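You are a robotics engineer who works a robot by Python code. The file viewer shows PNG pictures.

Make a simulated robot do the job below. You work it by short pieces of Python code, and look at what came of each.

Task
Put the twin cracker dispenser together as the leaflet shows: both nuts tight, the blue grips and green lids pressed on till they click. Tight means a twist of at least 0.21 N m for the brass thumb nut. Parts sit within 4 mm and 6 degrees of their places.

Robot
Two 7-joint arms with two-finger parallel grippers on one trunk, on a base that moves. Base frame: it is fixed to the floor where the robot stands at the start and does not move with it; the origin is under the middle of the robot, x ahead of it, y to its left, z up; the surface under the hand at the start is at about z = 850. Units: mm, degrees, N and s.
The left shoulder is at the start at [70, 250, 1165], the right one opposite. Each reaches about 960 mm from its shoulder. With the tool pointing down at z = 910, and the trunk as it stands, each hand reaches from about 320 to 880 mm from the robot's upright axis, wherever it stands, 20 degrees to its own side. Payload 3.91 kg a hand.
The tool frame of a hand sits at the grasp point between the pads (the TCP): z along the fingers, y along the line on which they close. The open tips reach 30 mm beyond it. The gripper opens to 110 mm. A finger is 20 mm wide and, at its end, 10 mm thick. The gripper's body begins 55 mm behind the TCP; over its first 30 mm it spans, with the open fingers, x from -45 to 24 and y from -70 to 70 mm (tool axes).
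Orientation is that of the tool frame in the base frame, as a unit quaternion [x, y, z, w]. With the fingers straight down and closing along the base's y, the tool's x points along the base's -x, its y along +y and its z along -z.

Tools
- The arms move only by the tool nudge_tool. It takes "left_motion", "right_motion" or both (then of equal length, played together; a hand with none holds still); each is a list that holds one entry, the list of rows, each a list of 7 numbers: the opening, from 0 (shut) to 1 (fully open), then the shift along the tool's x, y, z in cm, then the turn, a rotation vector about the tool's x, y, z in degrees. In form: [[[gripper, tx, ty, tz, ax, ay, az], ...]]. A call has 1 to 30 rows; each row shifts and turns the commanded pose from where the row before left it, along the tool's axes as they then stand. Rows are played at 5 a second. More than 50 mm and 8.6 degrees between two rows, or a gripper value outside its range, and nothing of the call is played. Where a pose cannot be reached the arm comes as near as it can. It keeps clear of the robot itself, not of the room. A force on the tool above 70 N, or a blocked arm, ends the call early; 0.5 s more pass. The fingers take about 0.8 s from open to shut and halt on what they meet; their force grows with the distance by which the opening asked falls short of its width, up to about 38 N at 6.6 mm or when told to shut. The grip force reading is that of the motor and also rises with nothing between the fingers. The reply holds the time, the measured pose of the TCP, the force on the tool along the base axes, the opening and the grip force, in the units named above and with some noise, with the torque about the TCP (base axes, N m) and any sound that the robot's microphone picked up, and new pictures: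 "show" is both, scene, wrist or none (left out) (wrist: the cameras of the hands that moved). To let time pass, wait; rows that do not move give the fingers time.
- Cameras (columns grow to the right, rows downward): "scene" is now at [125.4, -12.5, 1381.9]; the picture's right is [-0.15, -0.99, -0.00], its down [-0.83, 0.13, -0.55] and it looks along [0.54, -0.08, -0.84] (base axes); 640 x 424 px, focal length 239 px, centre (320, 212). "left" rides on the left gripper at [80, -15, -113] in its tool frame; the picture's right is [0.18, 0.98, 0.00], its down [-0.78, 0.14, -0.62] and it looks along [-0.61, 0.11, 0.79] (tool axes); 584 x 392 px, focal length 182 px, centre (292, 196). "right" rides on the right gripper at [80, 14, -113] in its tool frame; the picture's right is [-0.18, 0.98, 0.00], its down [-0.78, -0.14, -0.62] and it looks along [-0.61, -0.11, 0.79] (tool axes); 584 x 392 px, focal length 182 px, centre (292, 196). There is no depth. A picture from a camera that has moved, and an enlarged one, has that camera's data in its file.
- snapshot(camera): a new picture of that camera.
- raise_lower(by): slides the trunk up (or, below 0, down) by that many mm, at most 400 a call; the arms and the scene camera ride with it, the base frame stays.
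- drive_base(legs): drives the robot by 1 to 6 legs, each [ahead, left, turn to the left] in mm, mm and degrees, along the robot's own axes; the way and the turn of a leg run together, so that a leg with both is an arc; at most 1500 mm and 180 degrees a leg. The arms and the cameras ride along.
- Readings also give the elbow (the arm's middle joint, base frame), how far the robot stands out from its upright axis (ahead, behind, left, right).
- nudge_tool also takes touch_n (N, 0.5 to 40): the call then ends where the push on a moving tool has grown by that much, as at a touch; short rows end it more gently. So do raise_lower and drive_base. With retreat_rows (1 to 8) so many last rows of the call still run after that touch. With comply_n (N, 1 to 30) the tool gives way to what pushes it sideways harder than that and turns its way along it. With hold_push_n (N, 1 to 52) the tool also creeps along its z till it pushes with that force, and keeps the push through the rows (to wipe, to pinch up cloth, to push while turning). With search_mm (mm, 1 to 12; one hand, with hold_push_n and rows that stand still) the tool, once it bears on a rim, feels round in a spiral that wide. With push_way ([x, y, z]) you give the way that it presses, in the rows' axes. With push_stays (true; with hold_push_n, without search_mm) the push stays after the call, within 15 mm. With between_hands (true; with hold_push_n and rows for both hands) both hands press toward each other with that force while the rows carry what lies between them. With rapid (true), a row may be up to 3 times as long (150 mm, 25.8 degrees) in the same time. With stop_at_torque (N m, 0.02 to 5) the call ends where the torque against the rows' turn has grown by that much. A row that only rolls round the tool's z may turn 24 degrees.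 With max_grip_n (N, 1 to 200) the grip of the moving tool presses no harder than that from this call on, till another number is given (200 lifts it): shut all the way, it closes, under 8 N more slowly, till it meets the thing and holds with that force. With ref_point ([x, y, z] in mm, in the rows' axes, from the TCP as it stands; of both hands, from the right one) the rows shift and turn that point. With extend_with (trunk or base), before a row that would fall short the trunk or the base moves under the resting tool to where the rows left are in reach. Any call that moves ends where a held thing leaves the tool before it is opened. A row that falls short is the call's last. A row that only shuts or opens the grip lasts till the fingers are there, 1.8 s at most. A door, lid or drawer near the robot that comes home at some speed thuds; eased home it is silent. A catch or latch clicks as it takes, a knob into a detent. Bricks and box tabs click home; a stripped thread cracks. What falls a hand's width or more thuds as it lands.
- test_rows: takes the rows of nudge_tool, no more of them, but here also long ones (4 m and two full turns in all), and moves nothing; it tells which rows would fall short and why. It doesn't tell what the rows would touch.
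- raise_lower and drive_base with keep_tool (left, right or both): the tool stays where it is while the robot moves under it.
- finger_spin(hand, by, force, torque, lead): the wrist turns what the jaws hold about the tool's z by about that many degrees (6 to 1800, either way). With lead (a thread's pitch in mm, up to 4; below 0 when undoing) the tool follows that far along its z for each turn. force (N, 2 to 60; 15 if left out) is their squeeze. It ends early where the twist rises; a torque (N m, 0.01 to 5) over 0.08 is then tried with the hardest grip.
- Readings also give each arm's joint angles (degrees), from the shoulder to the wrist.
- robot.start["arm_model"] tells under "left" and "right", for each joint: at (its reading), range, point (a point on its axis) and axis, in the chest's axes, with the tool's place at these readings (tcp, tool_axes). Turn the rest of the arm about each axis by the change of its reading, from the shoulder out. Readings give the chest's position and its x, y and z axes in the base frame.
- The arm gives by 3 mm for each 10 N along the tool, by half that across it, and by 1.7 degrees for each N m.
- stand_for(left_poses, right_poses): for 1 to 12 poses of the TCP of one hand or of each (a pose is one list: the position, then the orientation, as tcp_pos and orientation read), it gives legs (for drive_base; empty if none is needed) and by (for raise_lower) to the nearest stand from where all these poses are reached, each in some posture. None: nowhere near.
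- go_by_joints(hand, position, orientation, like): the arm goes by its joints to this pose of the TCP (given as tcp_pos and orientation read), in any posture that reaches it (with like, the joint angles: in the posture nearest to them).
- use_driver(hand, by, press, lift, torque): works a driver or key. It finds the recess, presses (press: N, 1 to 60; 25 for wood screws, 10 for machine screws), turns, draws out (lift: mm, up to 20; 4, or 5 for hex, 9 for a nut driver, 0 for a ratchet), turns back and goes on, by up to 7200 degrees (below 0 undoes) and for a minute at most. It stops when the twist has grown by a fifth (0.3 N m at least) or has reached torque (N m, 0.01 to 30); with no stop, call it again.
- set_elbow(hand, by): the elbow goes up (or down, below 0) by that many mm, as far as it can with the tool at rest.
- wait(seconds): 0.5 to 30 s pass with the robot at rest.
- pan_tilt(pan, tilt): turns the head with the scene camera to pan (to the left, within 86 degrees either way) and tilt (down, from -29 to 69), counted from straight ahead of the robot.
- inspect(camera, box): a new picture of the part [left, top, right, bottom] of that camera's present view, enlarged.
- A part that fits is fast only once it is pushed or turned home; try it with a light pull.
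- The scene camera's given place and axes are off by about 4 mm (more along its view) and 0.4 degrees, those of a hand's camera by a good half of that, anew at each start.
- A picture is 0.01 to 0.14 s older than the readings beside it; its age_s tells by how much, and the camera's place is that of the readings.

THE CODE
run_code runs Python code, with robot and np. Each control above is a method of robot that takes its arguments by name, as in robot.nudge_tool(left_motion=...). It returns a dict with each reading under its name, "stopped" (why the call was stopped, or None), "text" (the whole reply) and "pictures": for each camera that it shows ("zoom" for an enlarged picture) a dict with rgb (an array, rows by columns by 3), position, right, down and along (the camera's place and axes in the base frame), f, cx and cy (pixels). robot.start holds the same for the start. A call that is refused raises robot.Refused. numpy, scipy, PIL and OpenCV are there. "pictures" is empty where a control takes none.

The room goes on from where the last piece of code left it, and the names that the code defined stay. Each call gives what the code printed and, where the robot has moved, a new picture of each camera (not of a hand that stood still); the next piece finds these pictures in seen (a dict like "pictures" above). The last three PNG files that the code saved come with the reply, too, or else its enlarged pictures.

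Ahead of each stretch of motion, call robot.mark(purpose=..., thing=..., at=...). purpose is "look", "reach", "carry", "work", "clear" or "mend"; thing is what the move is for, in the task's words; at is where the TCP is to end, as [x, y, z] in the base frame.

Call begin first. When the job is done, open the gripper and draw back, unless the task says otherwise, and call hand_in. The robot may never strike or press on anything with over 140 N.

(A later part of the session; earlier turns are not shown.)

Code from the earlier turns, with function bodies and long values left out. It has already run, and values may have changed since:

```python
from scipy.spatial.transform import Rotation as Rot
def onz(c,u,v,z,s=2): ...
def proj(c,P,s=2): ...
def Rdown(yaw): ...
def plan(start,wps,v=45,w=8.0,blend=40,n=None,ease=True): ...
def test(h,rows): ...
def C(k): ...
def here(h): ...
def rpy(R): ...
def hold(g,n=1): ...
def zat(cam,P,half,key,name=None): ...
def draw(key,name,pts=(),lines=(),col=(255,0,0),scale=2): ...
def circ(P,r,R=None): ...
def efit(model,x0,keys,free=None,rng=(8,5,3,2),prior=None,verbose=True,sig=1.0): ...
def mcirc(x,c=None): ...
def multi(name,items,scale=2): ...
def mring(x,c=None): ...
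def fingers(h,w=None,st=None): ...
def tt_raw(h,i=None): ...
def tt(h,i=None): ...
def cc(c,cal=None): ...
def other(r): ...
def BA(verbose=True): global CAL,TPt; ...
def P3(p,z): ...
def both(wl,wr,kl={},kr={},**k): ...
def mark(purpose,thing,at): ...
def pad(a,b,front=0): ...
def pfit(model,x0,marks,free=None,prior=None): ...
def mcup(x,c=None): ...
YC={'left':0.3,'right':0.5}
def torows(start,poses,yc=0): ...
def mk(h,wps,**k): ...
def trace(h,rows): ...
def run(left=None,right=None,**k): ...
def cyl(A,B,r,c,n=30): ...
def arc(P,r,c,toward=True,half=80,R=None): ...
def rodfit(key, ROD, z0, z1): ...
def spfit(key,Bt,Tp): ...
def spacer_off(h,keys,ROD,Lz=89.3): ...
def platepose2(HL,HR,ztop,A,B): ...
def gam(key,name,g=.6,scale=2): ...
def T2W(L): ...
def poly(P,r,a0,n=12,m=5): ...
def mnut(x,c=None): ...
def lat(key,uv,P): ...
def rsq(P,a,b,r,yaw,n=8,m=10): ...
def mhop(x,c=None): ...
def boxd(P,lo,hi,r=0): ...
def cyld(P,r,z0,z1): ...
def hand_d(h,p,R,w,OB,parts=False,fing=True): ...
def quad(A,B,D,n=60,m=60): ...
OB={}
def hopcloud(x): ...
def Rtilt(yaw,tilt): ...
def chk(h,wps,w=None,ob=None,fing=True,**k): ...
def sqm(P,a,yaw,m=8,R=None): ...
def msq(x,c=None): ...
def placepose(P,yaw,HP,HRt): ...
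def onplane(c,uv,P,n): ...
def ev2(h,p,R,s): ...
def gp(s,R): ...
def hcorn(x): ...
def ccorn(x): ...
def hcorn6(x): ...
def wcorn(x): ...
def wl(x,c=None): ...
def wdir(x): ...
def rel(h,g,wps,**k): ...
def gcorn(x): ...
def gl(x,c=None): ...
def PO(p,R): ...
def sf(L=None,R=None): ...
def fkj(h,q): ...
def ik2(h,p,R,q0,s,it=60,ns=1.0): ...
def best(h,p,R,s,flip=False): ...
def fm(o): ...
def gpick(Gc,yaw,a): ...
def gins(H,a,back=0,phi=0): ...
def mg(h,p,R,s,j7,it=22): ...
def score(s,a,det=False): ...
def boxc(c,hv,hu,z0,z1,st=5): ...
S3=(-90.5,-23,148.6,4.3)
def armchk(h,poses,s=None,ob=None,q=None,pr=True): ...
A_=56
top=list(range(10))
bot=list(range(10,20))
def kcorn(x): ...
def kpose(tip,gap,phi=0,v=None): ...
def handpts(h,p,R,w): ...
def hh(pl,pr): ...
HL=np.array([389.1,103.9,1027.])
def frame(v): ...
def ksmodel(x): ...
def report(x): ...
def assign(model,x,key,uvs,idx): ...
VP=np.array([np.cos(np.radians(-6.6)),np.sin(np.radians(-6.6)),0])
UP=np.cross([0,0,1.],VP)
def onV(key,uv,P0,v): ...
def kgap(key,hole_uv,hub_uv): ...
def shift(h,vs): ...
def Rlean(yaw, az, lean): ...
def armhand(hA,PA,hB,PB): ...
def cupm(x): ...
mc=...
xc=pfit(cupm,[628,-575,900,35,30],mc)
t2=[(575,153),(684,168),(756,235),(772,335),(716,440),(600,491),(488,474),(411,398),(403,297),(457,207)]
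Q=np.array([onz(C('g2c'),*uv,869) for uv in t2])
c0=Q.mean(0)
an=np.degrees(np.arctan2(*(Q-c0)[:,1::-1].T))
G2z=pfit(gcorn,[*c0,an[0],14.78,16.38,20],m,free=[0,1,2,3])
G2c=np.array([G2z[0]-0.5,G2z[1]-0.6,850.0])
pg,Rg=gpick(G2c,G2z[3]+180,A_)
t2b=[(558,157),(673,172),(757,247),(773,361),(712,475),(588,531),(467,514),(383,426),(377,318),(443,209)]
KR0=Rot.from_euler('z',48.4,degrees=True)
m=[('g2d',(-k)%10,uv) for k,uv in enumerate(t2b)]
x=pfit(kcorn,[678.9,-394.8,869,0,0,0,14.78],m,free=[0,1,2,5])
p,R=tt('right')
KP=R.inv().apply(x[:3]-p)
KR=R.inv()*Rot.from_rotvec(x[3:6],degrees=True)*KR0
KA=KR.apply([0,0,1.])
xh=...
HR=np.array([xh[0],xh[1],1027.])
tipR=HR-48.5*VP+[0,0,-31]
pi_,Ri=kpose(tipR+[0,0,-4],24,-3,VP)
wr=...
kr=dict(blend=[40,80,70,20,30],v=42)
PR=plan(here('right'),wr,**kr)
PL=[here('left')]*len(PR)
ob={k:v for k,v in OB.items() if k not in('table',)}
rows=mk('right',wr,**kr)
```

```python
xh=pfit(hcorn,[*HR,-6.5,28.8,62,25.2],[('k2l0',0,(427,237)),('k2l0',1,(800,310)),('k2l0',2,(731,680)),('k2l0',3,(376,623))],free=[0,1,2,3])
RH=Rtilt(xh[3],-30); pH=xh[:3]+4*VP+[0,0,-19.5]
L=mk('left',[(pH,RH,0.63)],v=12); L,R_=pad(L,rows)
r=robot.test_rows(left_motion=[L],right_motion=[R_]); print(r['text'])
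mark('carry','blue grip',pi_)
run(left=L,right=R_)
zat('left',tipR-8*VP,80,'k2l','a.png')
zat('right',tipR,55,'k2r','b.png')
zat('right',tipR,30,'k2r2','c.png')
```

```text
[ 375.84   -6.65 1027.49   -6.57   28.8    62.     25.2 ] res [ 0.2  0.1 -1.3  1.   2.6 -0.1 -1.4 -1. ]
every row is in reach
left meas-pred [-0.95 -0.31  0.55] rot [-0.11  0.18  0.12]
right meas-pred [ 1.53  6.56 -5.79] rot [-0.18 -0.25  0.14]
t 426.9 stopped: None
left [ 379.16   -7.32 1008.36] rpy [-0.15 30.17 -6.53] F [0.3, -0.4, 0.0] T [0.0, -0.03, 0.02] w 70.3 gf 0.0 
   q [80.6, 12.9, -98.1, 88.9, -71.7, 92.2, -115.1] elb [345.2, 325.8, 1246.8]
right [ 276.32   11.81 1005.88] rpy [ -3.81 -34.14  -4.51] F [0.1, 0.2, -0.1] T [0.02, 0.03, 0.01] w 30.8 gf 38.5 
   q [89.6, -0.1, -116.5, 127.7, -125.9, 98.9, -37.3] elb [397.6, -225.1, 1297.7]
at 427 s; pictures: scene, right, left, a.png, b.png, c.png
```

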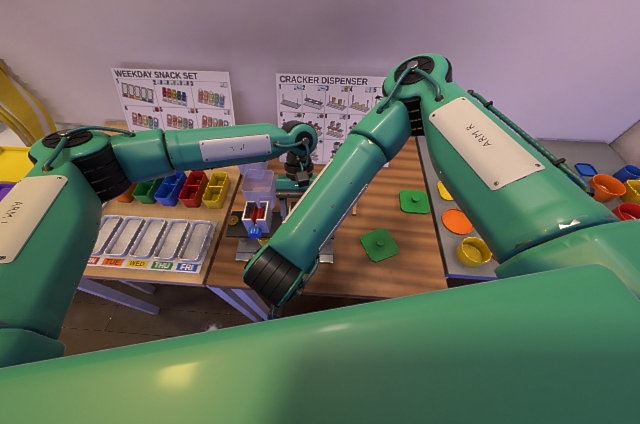

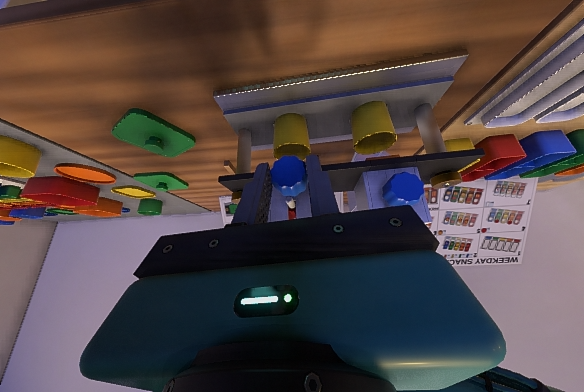

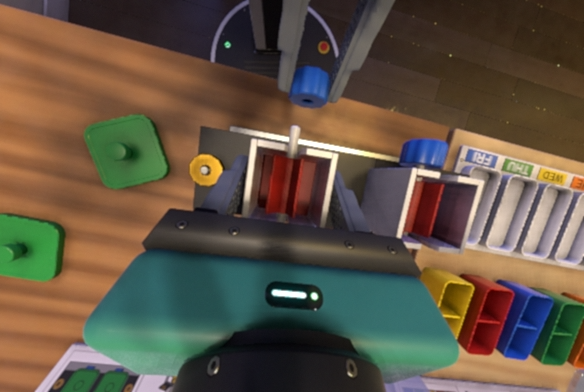

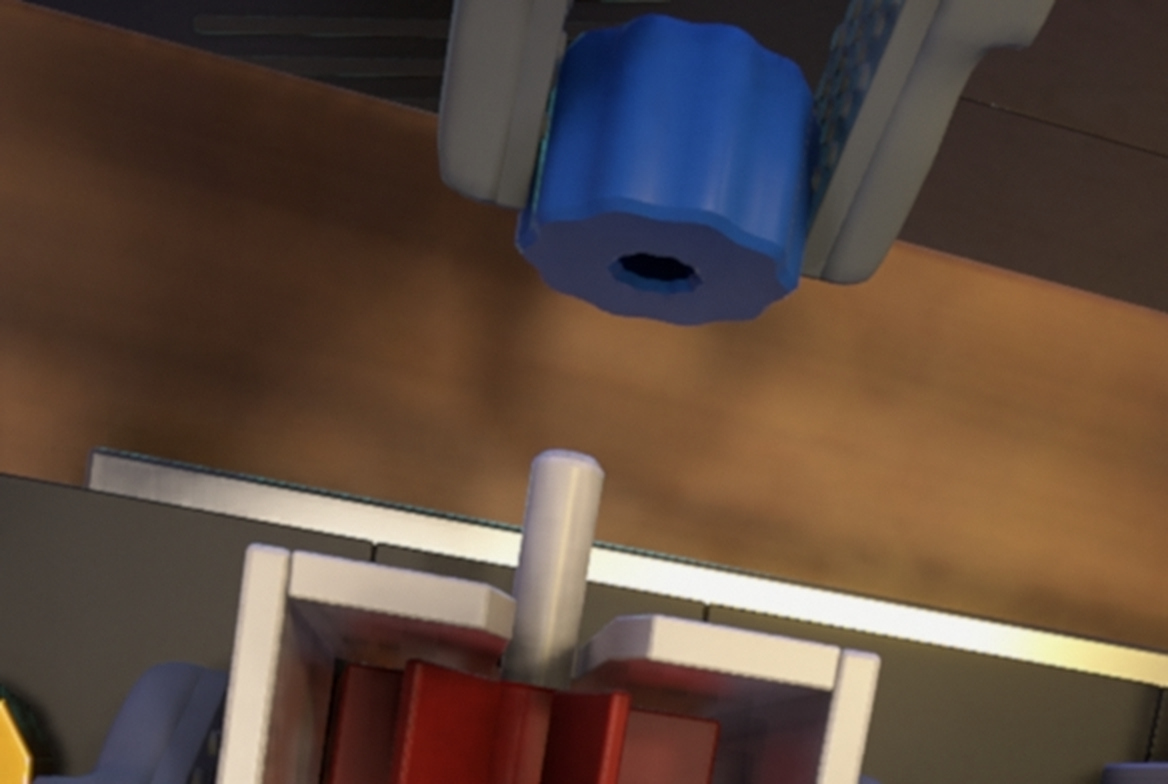

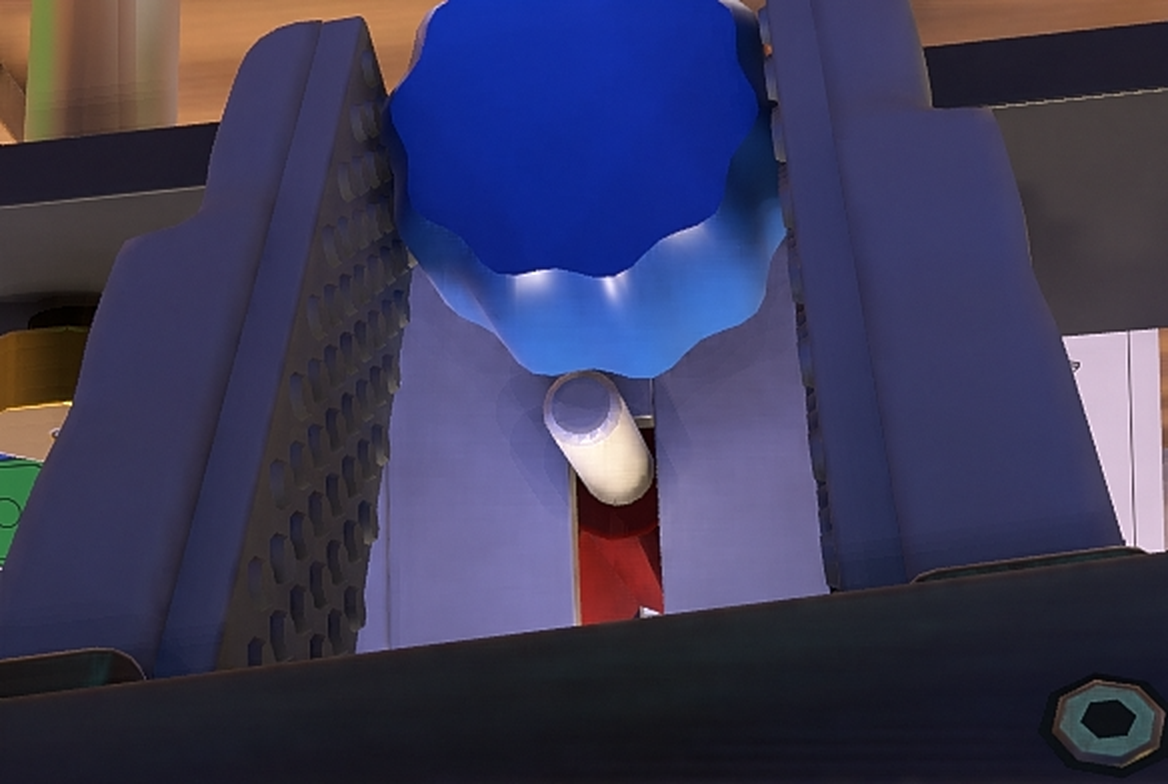

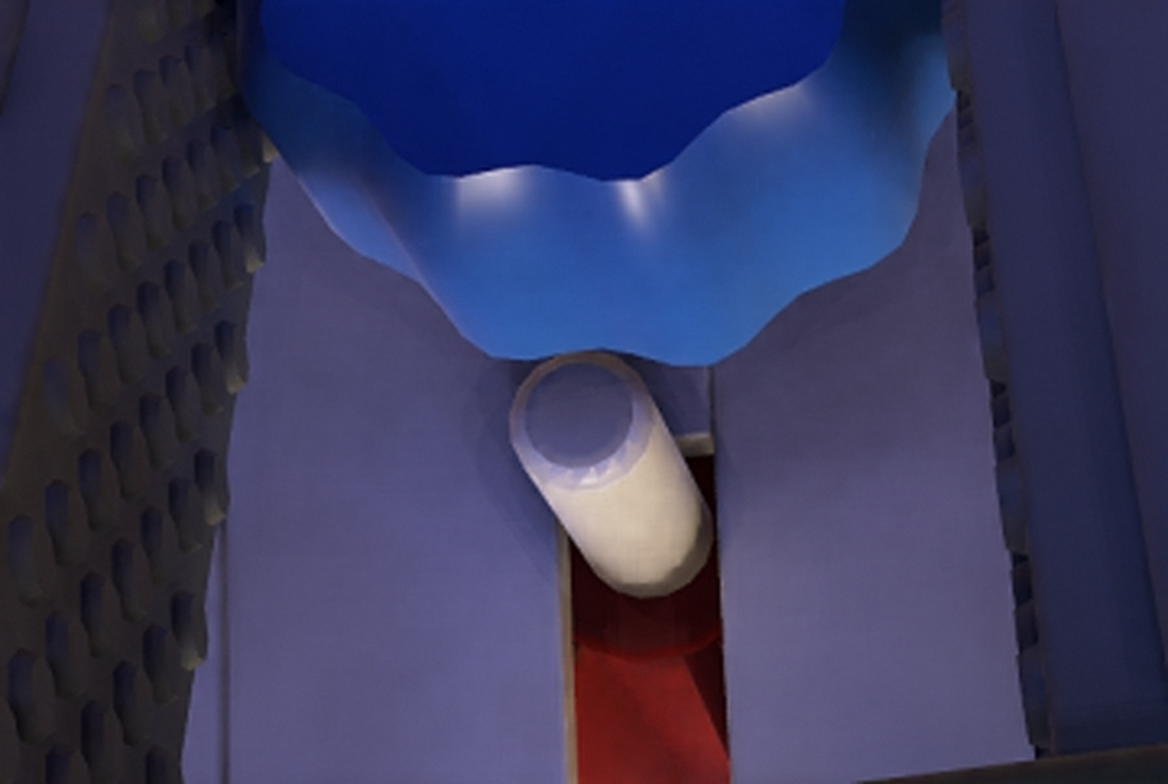

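```python
p,R=tt('right'); KR0=R*KR
def kspin(s): 
    global KR0; KR0=R*KR*Rot.from_euler('z',s,degrees=True)
x0=np.array([*(p+R.apply(KP)),0,0,0,*tipR,-6.6,0,0,0,0,5.55,19.7,15.6])
tp=[(391,98),(411,198),(502,273),(612,276),(714,217),(757,110)]
bs=None
for s in range(-18,19,2):
    kspin(s); P=proj(C('k2r'),np.vstack(ksmodel(x0)[:10])); e=sum(np.linalg.norm(P-uv,axis=1).min() for uv in tp)
    if bs is None or e<bs[0]: bs=(e,s)
print(bs); kspin(bs[1])
mr=assign(ksmodel,x0,'k2r',tp,top)+assign(ksmodel,x0,'k2r2',[(435,175),(635,181),(820,70),(272,40)],top)+assign(ksmodel,x0,'k2r2',[(500,358),(700,366),(897,250),(345,243)],bot)
mr+=[('k2r2',31,uv) for uv in [(510,420),(530,468),(580,490),(625,474),(650,430),(635,372),(585,351),(535,368)]]+[('k2r2',32,uv) for uv in [(525,420),(575,468),(632,418),(580,362)]]+[('k2r2',33,uv) for uv in [(595,578),(640,598),(685,585),(711,540)]]
ml=[('k2l',65,uv) for uv in [(611,266),(622,283),(660,293),(692,291),(702,277),(655,252),(625,254),(690,263)]]+[('k2l',66,uv) for uv in [(531,465),(545,456),(567,454),(590,461),(604,474)]]+[('k2l',67,(567,450))]
pri=[2,2,2,2,2,2,3,3,3,.3,.5,1,1,1,.1,.2,.2]
x=pfit(ksmodel,x0,mr+ml,prior=pri); report(x)
ml2=assign(ksmodel,x,'k2l',[(555,289),(615,316),(685,325),(750,319),(797,286),(775,258),(690,226),(610,213)][1:4],list(range(55,65)))
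x=pfit(ksmodel,x0,mr+ml+ml2,prior=pri); KSx=x; report(x)
M=ksmodel(x); draw('k2l','a.png',lines=[np.vstack(M[55:65]+M[55:56]),np.vstack(M[35:45]+M[35:36])]+M[65:69]); draw('k2r2','b.png',lines=[np.vstack(M[:10]),np.vstack(M[10:20])]+M[30:34])
xh2=pfit(hcorn,xh,[('k2l',0,(246,543)),('k2l',1,(881,656))],free=[0,1,2,3])
pl,Rl=tt('left'); print('housing in left tool',Rl.inv().apply(xh2[:3]+[0,0,-19]-pl),Rl.inv().apply(xh2[:3]+[0,0,-35]-pl))
```

```text
(np.float64(23.981162609097957), 6)
[286.98   9.37 985.76  -0.84  -0.72  -0.51 330.76  -3.16 996.29  -6.75   0.42  -3.26   0.65   1.73   5.48  20.39  15.6 ] res [ 2.6  6.4  2.7  6.8 -4.7 -1.4  1.6 -0.1  1.1 -2.6  2.9  2.8 -9.9 -4.7  3.1 -2.6  4.  -4.4 -0.   7.9 -2.4 -0.4  8.1  1.4 -6.1  5.8  0.4 -9.5  0.7
  2.3 -0.5 -1.   1.6  0.7  0.9 -0.4  2.6  1.1  2.   1.4 -1.3  1.1  0.1 -0.4  1.6 -1.1  0.2 -0.5  0.4 -0.6  0.4 -0.6  3.4 -0.7  2.7  1.3  0.7  0.2
  0.6 -0.1 -0.2 -0.4 -0.4 -0.3  1.  -0.4  0.1 -0.5  0.8 -3.3  0.7  1.7 -0.7  3.4  0. ]
tip-hole (U,z,V) [-7.22  9.97 24.63] knob axis err deg (U,z) [-0.22  0.66]
[286.98   9.36 985.76  -0.88  -0.72  -0.53 330.86  -3.18 996.26  -6.75   0.43  -3.56   0.71   0.9    5.5   20.39  15.15] res [ 2.4  6.5  2.7  6.8 -4.7 -1.4  1.6 -0.1  1.1 -2.7  2.8  2.7 -9.9 -4.6  3.2 -2.7  4.1 -4.6 -0.1  8.1 -2.5 -0.3  8.   1.3 -6.2  5.6  0.3 -9.3  0.6
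  2.3 -0.6 -1.   1.7  0.7  0.9 -0.5  2.5  1.1  2.   1.3 -1.3  1.1  0.1 -0.4  2.2 -0.8  0.2 -0.9 -0.3 -0.7  0.6 -1.   3.3 -0.8  2.7  1.4  1.3  0.2
 -0.3 -1.   2.2  1.3  0.8 -0.2  0.6 -0.1 -0.2 -0.4 -0.4 -0.3  1.  -0.4  0.1 -0.5  0.9 -3.6  0.7  0.9 -0.5  3.4 -2.2]
tip-hole (U,z,V) [-7.22  9.93 24.74] knob axis err deg (U,z) [-0.24  0.65]
[ 375.51   -8.   1029.03   -6.59   28.8    62.     25.2 ] res [-0. -0. -0. -0.]
housing in left tool [ 3.91 -1.09  0.34] [-4.13 -1.05 14.18]
at 427 s; pictures: a.png, b.png
```

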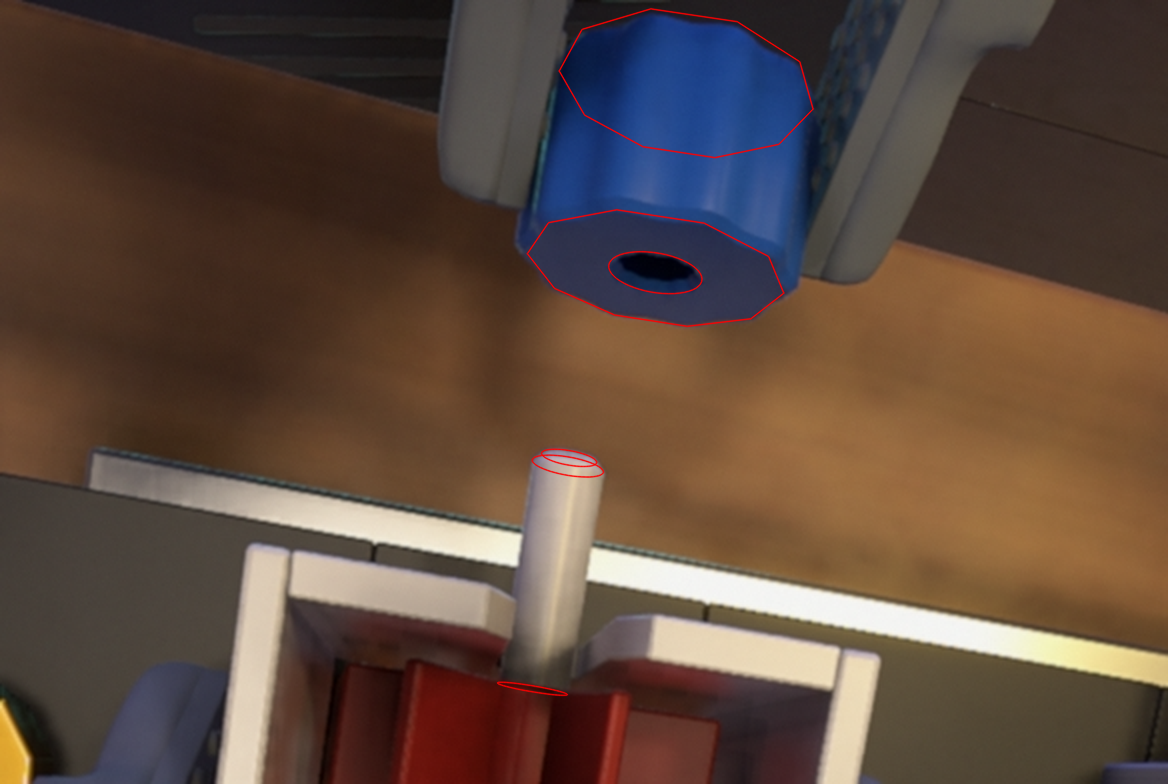

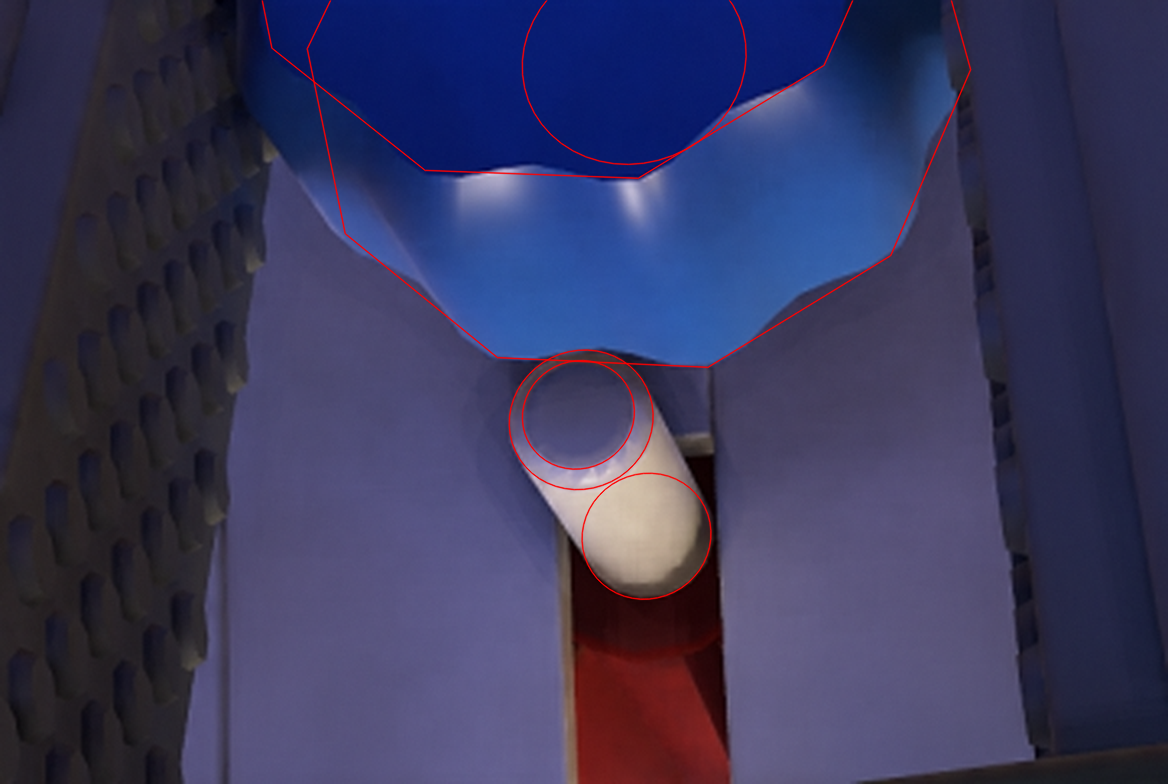

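```python
x=KSx; Rk=Rot.from_rotvec(x[3:6],degrees=True)*KR0; hole=x[:3]-Rk.apply([0,0,x[15]]); tip=x[6:9]
p,R=tt('right'); p1=(tip-4*VP+[0,0,-0.15])+(p-hole); holeT=R.inv().apply(hole-p)
R_=mk('right',[(p1-6*VP,R,0),(p1,R,0)],v=6,blend=3)
L=[[0.6,0,-0.05,0,0,0,0],[0.58,0,-0.05,0,0,0,0],[0.58,0,0,0,0,0,0]]+hold(0,1)
L,R_=pad(L,R_+hold(0,1))
mark('carry','blue grip',p1)
run(left=L,right=R_)
zat('left',tipR,50,'k2l4','a.png')
zat('right',tipR,50,'k2r3','b.png')
p,R=tt('right'); hole2=p+R.apply(holeT); print('predicted tip-hole',(tip-hole2)@UP,(tip-hole2)[2],(tip-hole2)@VP)
```

```text
left meas-pred [ 0.53 -0.64 -0.12] rot [-0.06 -0.18 -0.06]
right meas-pred [ 0.5  -3.32  1.55] rot [0.07 0.1  0.04]
t 428.6 stopped: None
left [ 379.3    -8.61 1008.31] rpy [-0.2  29.98 -6.61] F [0.7, 0.3, -0.3] T [-0.01, -0.01, 0.0] w 57.3 gf 37.7 
   q [80.6, 12.7, -98.0, 88.9, -71.9, 92.1, -115.1] elb [345.7, 325.0, 1242.8]
right [ 296.29    0.19 1016.79] rpy [ -3.73 -34.04  -4.51] F [-0.3, -0.6, 0.3] T [-0.01, 0.01, -0.05] w 30.8 gf 38.0 
   q [91.8, 3.5, -116.2, 128.4, -125.7, 96.9, -40.2] elb [400.7, -250.1, 1315.0]
predicted tip-hole 1.9203586780445823 -0.73025195894445 3.5028622735028203
at 429 s; pictures: scene, right, left, a.png, b.png
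```

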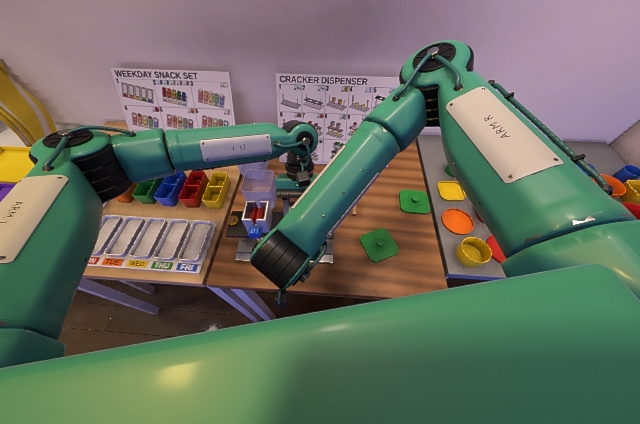

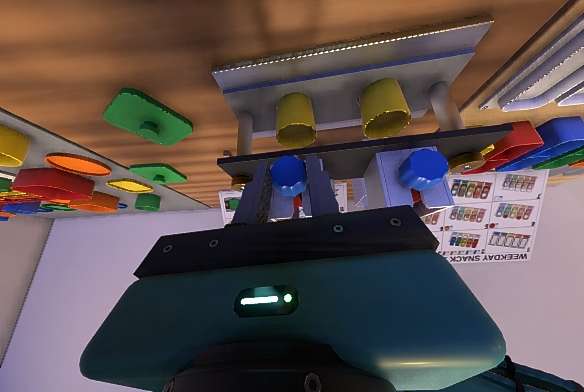

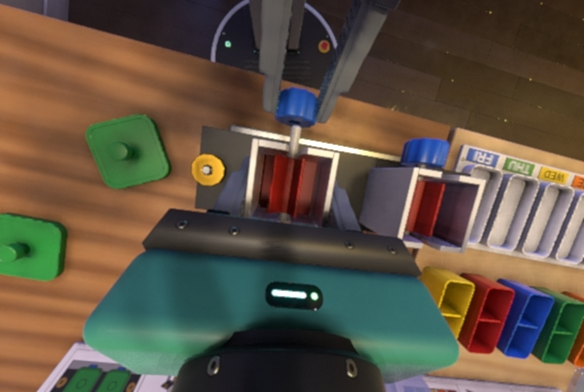

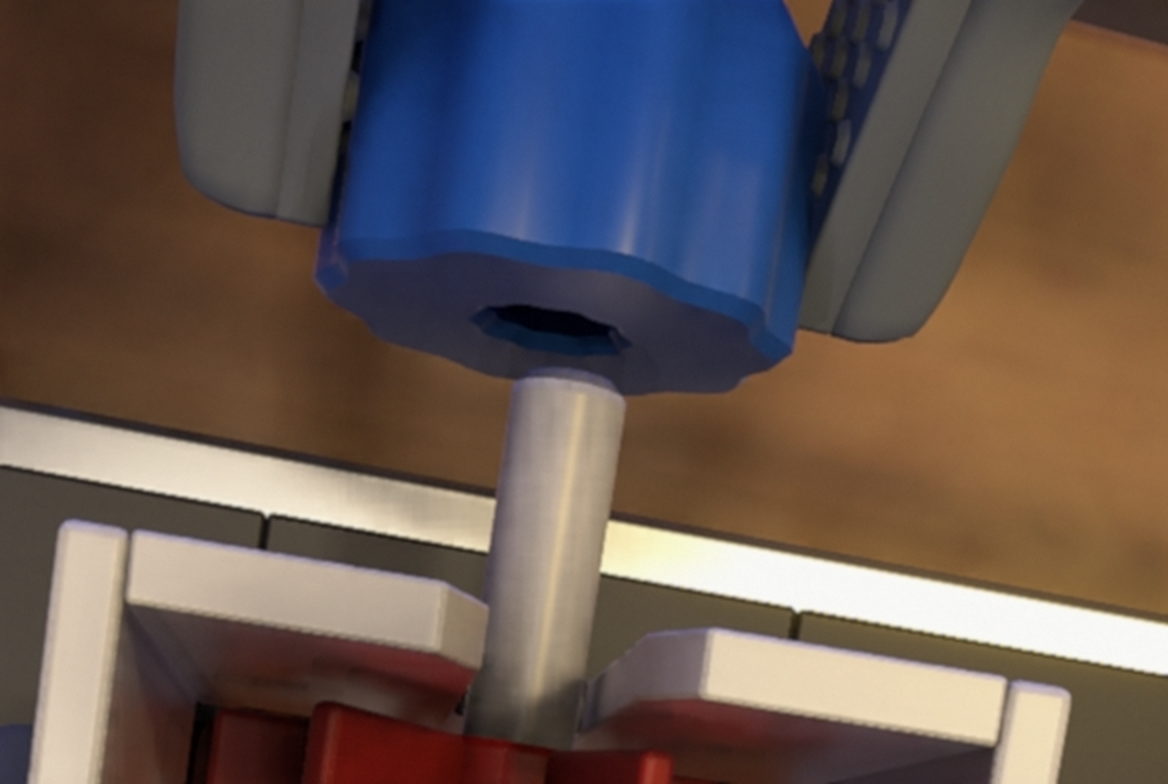

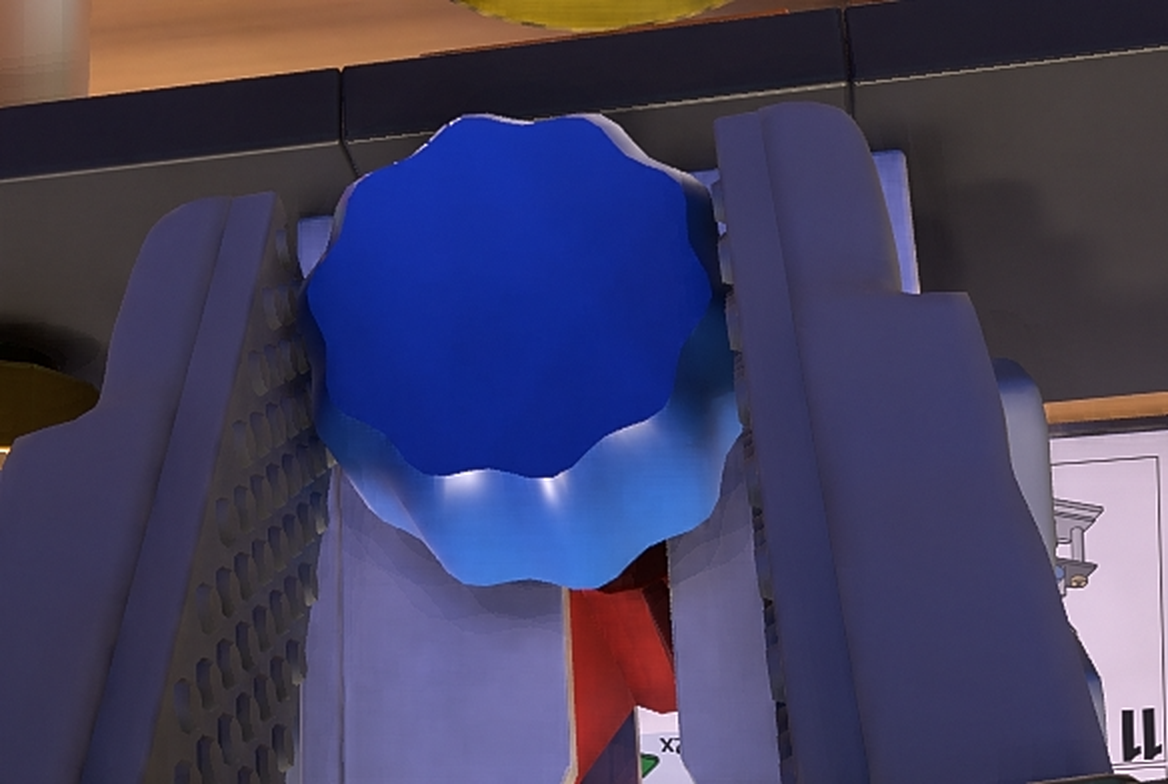

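```python
cl=C('k2l4'); h_=onz(cl,549.5,330,996.5); t_=onz(cl,569,392,996.5); print('left: tip-hole U,V',(t_-h_)@UP,(t_-h_)@VP-0.9)
E=tip+8.5*VP
za=[onV('k2r',uv,E,VP)[2] for uv in [(0,207),(200,187),(990,105),(1168,88)]]; zb=[onV('k2r3',uv,E,VP)[2] for uv in [(0,183),(342,140),(850,80),(1168,47)]]
print(np.round(za,2),np.round(zb,2))
gap_pred=(tip-hole2)@VP; print(gap_pred)
A=onV('k2r2',(690,652),tip+25.5*VP,VP); B=onV('k2r3',(640,590),tip+25.5*VP,VP); print((B-A)@UP,(B-A)[2])
```

```text
left: tip-hole U,V 2.0037700299442496 2.9207230457493756
[964.16 964.25 964.23 964.4 ] [963.63 963.33 963.29 963.72]
3.5028622735028203
-0.443430738632311 0.04865000378094919
at 429 s; pictures: none, as the robot has not moved
```

```python
p,R=tt('right'); d=2.0*UP+[0,0,-0.95]; pK0=p+d+2.9*VP
p2=pK0+15.5*VP
mark('work','blue grip',p2)
rows=mk('right',[(p+d+0.3*VP,R,0),(p2,R,0)],v=2.3,blend=0.2,ease=False)
r=run(right=rows,touch_n=5)
print('left F',r['left_wrist_force'],'depth',(tt('right')[0]-pK0)@VP)
zat('left',tipR,70,'k2l5','a.png')
```

```text
right meas-pred [-0.64  0.23 -0.21] rot [-0.07 -0.1  -0.09]
t 430.8 stopped: None
right [ 314.31    0.24 1015.68] rpy [ -3.81 -34.14  -4.56] F [-3.6, 0.7, 3.4] T [-0.04, -0.03, 0.0] w 30.8 gf 38.0 
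   q [92.5, 4.9, -116.4, 126.7, -126.1, 94.9, -42.7] elb [400.2, -260.0, 1317.9]
    ['heard: snap']
left F [1.1, 0.8, 0.2] depth 14.99175462060159
at 431 s; pictures: scene, right, a.png
```

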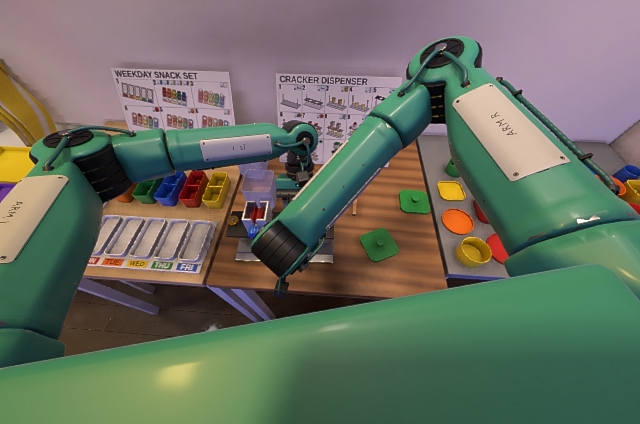

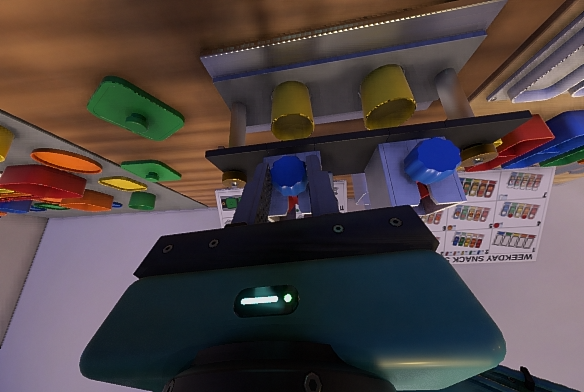

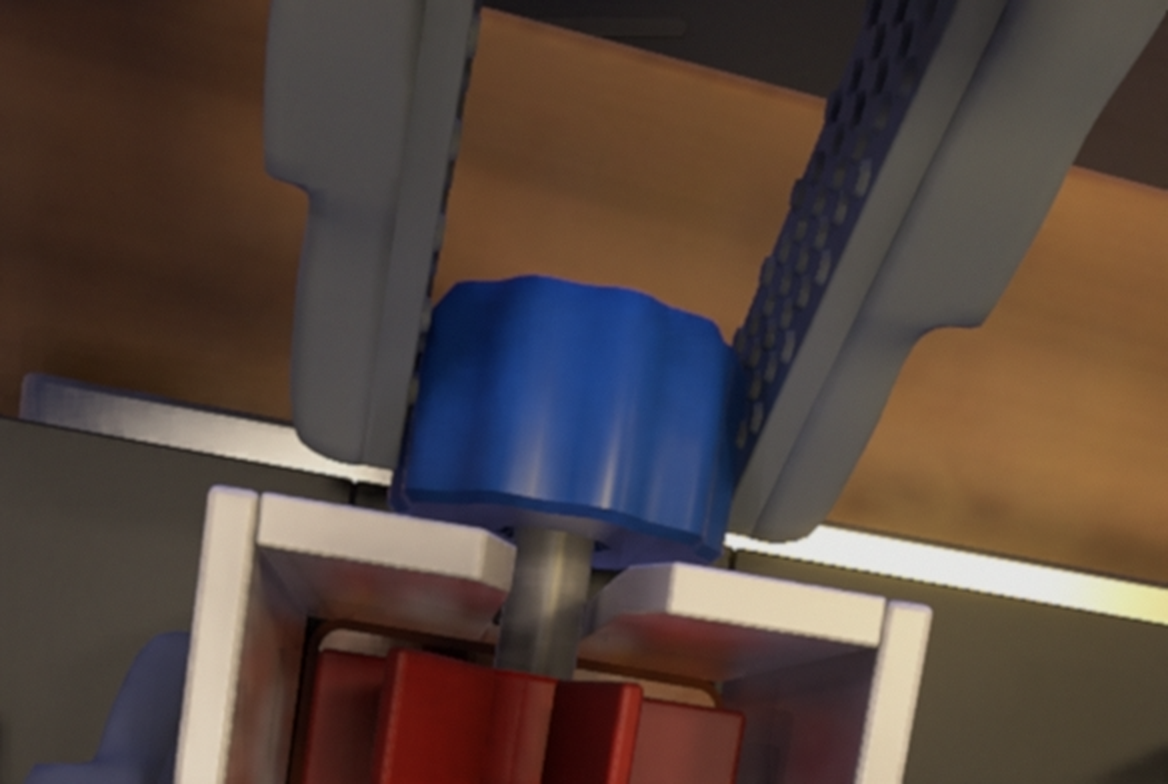

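```python
mark('work','blue grip',tt('right')[0]-6*VP)
r=run(right=shift('right',[1.4*VP+[0,0,0.6],1.4*VP,0*VP,0*VP]+[-2.9*VP]*3+[-1.6*VP,-0.9*VP])+hold(0,2))
print('depth',(tt('right')[0]-pK0)@VP,r['left_wrist_force']); print([l for l in r['text'].split('\n') if 'heard' in l or 'mean' in l])
zat('left',tipR,70,'k2l7','a.png')
```

```text
right meas-pred [3.1  0.05 0.06] rot [-0.   -0.33  0.1 ]
t 433.1 stopped: None
right [ 308.78    1.25 1016.34] rpy [ -3.78 -34.47  -4.47] F [4.1, -1.1, 2.3] T [-0.02, -0.13, 0.01] w 30.8 gf 37.5 
   q [92.2, 4.2, -116.4, 127.2, -126.1, 95.8, -41.7] elb [399.6, -254.3, 1318.6]
depth 9.386591942253844 [-2.3, 1.0, 0.0]
['left_mean force: [-2.24, 0.54, 0.23]', 'right_mean force: [3.22, -0.84, 2.68]']
at 433 s; pictures: scene, right, a.png
```

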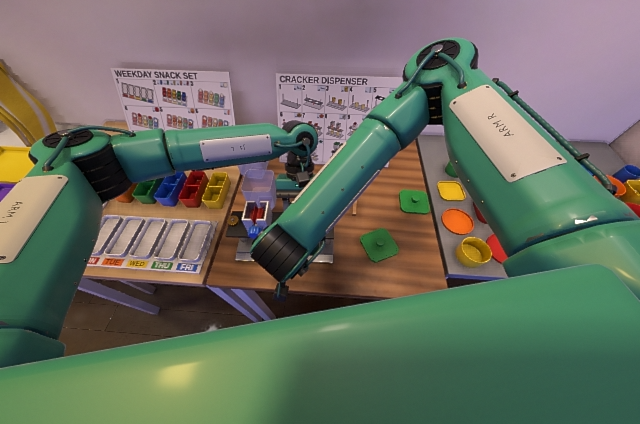

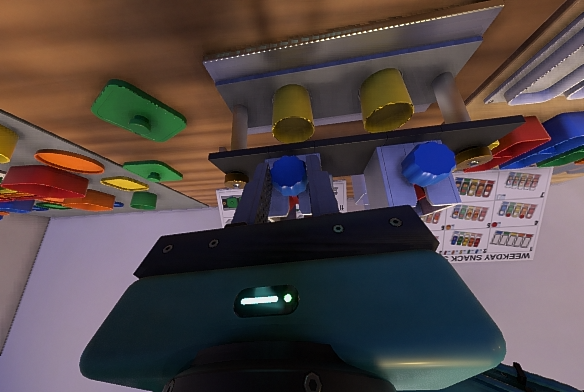

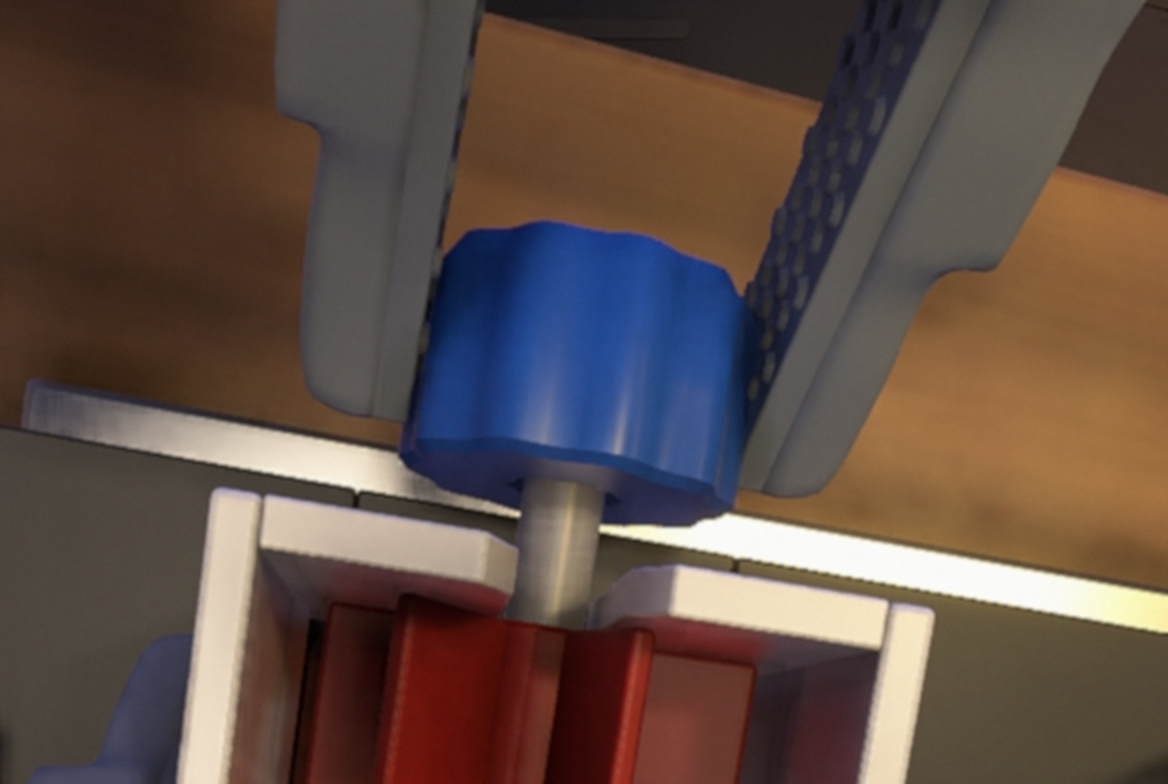

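```python
mark('work','blue grip',tt('right')[0]+3*VP)
r=run(right=shift('right',[2.0*VP+[0,0,0.4],1.8*VP]))
zat('left',tipR,70,'k2l8','a.png')
p,R=tt('right'); pl,Rl=tt('left'); sR=(p,R,0.44); sL=(pl,Rl,0.69)
wr=[(p-32*VP+[0,0,22],R,0.44),(np.array([300,-120,1050.]),Rlean(-30,170,14),0.46),(np.array([346,-234.5,975.]),Rdown(-65),0.48)]
wl_=[(pl-Rl.apply([0,0,84]),Rl,0.69),(np.array([500,60,1085.]),Rtilt(45,-12),0.9),(np.array([541.2,119.3,1030.]),Rdown(81.4),1.0)]
kr=dict(blend=[14,50,40],v=40); kl=dict(blend=[14,50,40])
n=max(len(plan(sR,wr,**kr)),len(plan(sL,wl_,**kl))); PR=plan(sR,wr,n=n,**kr); PL=plan(sL,wl_,n=n,**kl); print(n)
OB['kL']=np.vstack([circ(HL-v*VP+[0,0,-31],17,frame(VP)) for v in (36,46,56)]); OB['kR']=np.vstack([circ(HR-v*VP+[0,0,-31],17,frame(VP)) for v in (36,46,56)])
ob={k:v for k,v in OB.items() if k not in('table',)}
print([hand_d('right',a,b,g*110,ob) for a,b,g in PR]); print([hand_d('left',a,b,g*110,ob) for a,b,g in PL])
print([hh(a,b)[0] for a,b in zip(PL,PR)]); print(armhand('right',PR,'left',PL))
armchk('right',PR); armchk('left',PL)
L=hold(0.69,1)+torows(sL,PL,YC['left']); R_=hold(0.44,1)+torows(sR,PR,YC['right'])
r=robot.test_rows(left_motion=[L],right_motion=[R_]); print(r['text'])
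```

```text
right meas-pred [-1.2   0.01 -0.45] rot [ 0.07  0.35 -0.05]
t 433.8 stopped: None
right [ 311.73    0.82 1016.42] rpy [ -3.73 -34.11  -4.56] F [0.6, -0.6, 0.9] T [-0.01, 0.0, -0.02] w 30.8 gf 38.8 
   q [92.4, 4.5, -116.3, 126.9, -125.9, 95.3, -42.3] elb [399.0, -255.3, 1320.3]
15
[7.2, 16.6, 10.3, 10.7, 22.3, 34.5, 40.4, 38.1, 39.6, 46.0, 58.8, 71.8, 80.9, 72.9, 69.3]
[7.3, 11.3, 31.0, 34.4, 33.7, 35.2, 36.1, 35.9, 35.2, 36.1, 38.0, 42.0, 41.5, 34.4, 31.6]
[41.9, 86.0, 104.9, 112.6, 116.9, 120.8, 125.5, 135.7, 149.6, 999, 999, 999, 999, 999, 999]
[47, 62, 77, 95, 112, 126, 134, 142, 151, 165, 182, 201, 221, 239, 247]
worst margin (np.float64(0.0), 6, np.int64(4), 176, 'hR') worst forearm (np.float64(0.0), 16, np.int64(4), 155, 'kR') max err 0.0 q end [  85.   56. -112.  127. -108.   71.  -36.]
worst margin (np.float64(0.0), 18, np.int64(6), 169, 'hL') worst forearm (np.float64(0.0), 22, np.int64(6), 128, 'hR') max err 0.0 q end [  93.   24. -109.   85.  -85.   73.  -43.]
every row is in reach
at 434 s; pictures: scene, a.png
```

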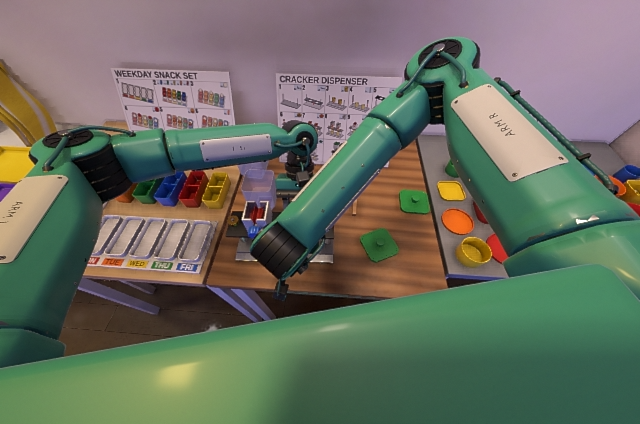

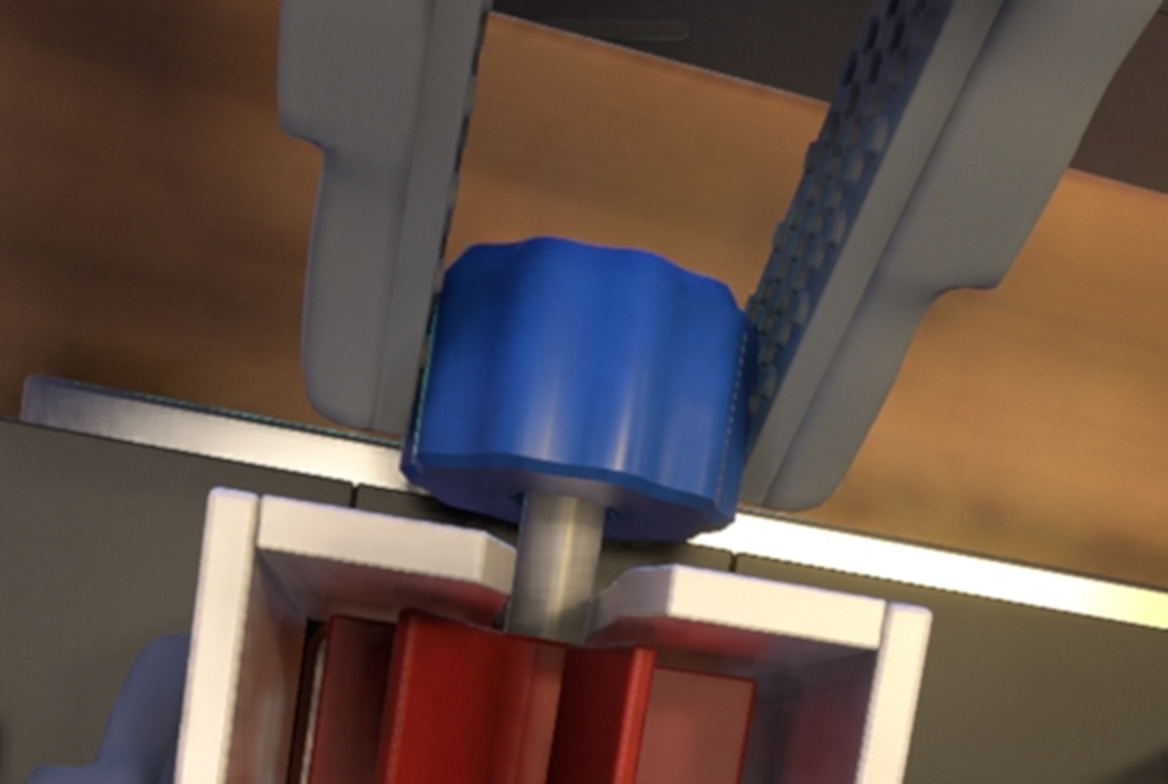

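```python
wr=[(p-36*VP+[0,0,34],R,0.44),(np.array([300,-120,1058.]),Rlean(-30,170,12),0.46),(np.array([346,-234.5,975.]),Rdown(-65),0.48)]
PR=plan(sR,wr,n=n,**kr); print(len(PR),[hand_d('right',a,b,g*110,ob) for a,b,g in PR]); armchk('right',PR)
R_=hold(0.44,1)+torows(sR,PR,YC['right']); L,R_=pad(L,R_)
r=robot.test_rows(left_motion=[L],right_motion=[R_]); print(r['text'])
if 'every' in r['text']:
    mark('reach','clear hopper',wl_[-1][0])
    run(left=L,right=R_)
    zat('left',[541,119,920],110,'hp1a','a.png')
    zat('scene',(HR+HL)/2+[0,0,-25],54,'s87','b.png')
    zat('right',[346,-234.5,865],100,'l1b','c.png')
```

```text
15 [7.5, 25.4, 22.4, 19.1, 25.3, 30.5, 46.9, 44.3, 43.0, 45.4, 57.2, 70.6, 83.0, 73.5, 69.3]
worst margin (np.float64(0.0), 6, np.int64(4), 183, 'hR') worst forearm (np.float64(0.0), 16, np.int64(4), 156, 'kR') max err 0.0 q end [  85.   56. -111.  127. -108.   72.  -36.]
every row is in reach
left meas-pred [ 1.61 -1.15 -0.49] rot [-0.07  0.05 -0.11]
right meas-pred [-3.65 -1.93  0.47] rot [-0.07 -0.08 -0.16]
t 437.9 stopped: None
left [ 542.67  118.25 1029.55] rpy [ 0.04  0.08 81.29] F [0.3, 0.6, 0.1] T [0.05, 0.01, 0.02] w 110.1 gf 0.1 
   q [90.7, 25.3, -103.9, 86.1, -88.4, 76.2, -42.3] elb [321.8, 405.6, 1307.1]
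right [ 342.35 -236.43  975.47] rpy [  0.04  -0.09 -65.16] F [-0.4, -0.9, -0.3] T [0.0, -0.01, -0.01] w 52.6 gf 0.0 
   q [83.8, 57.0, -109.0, 129.2, -108.9, 73.8, -35.2] elb [256.3, -580.0, 1276.1]
at 438 s; pictures: scene, right, left, a.png, b.png, c.png
```

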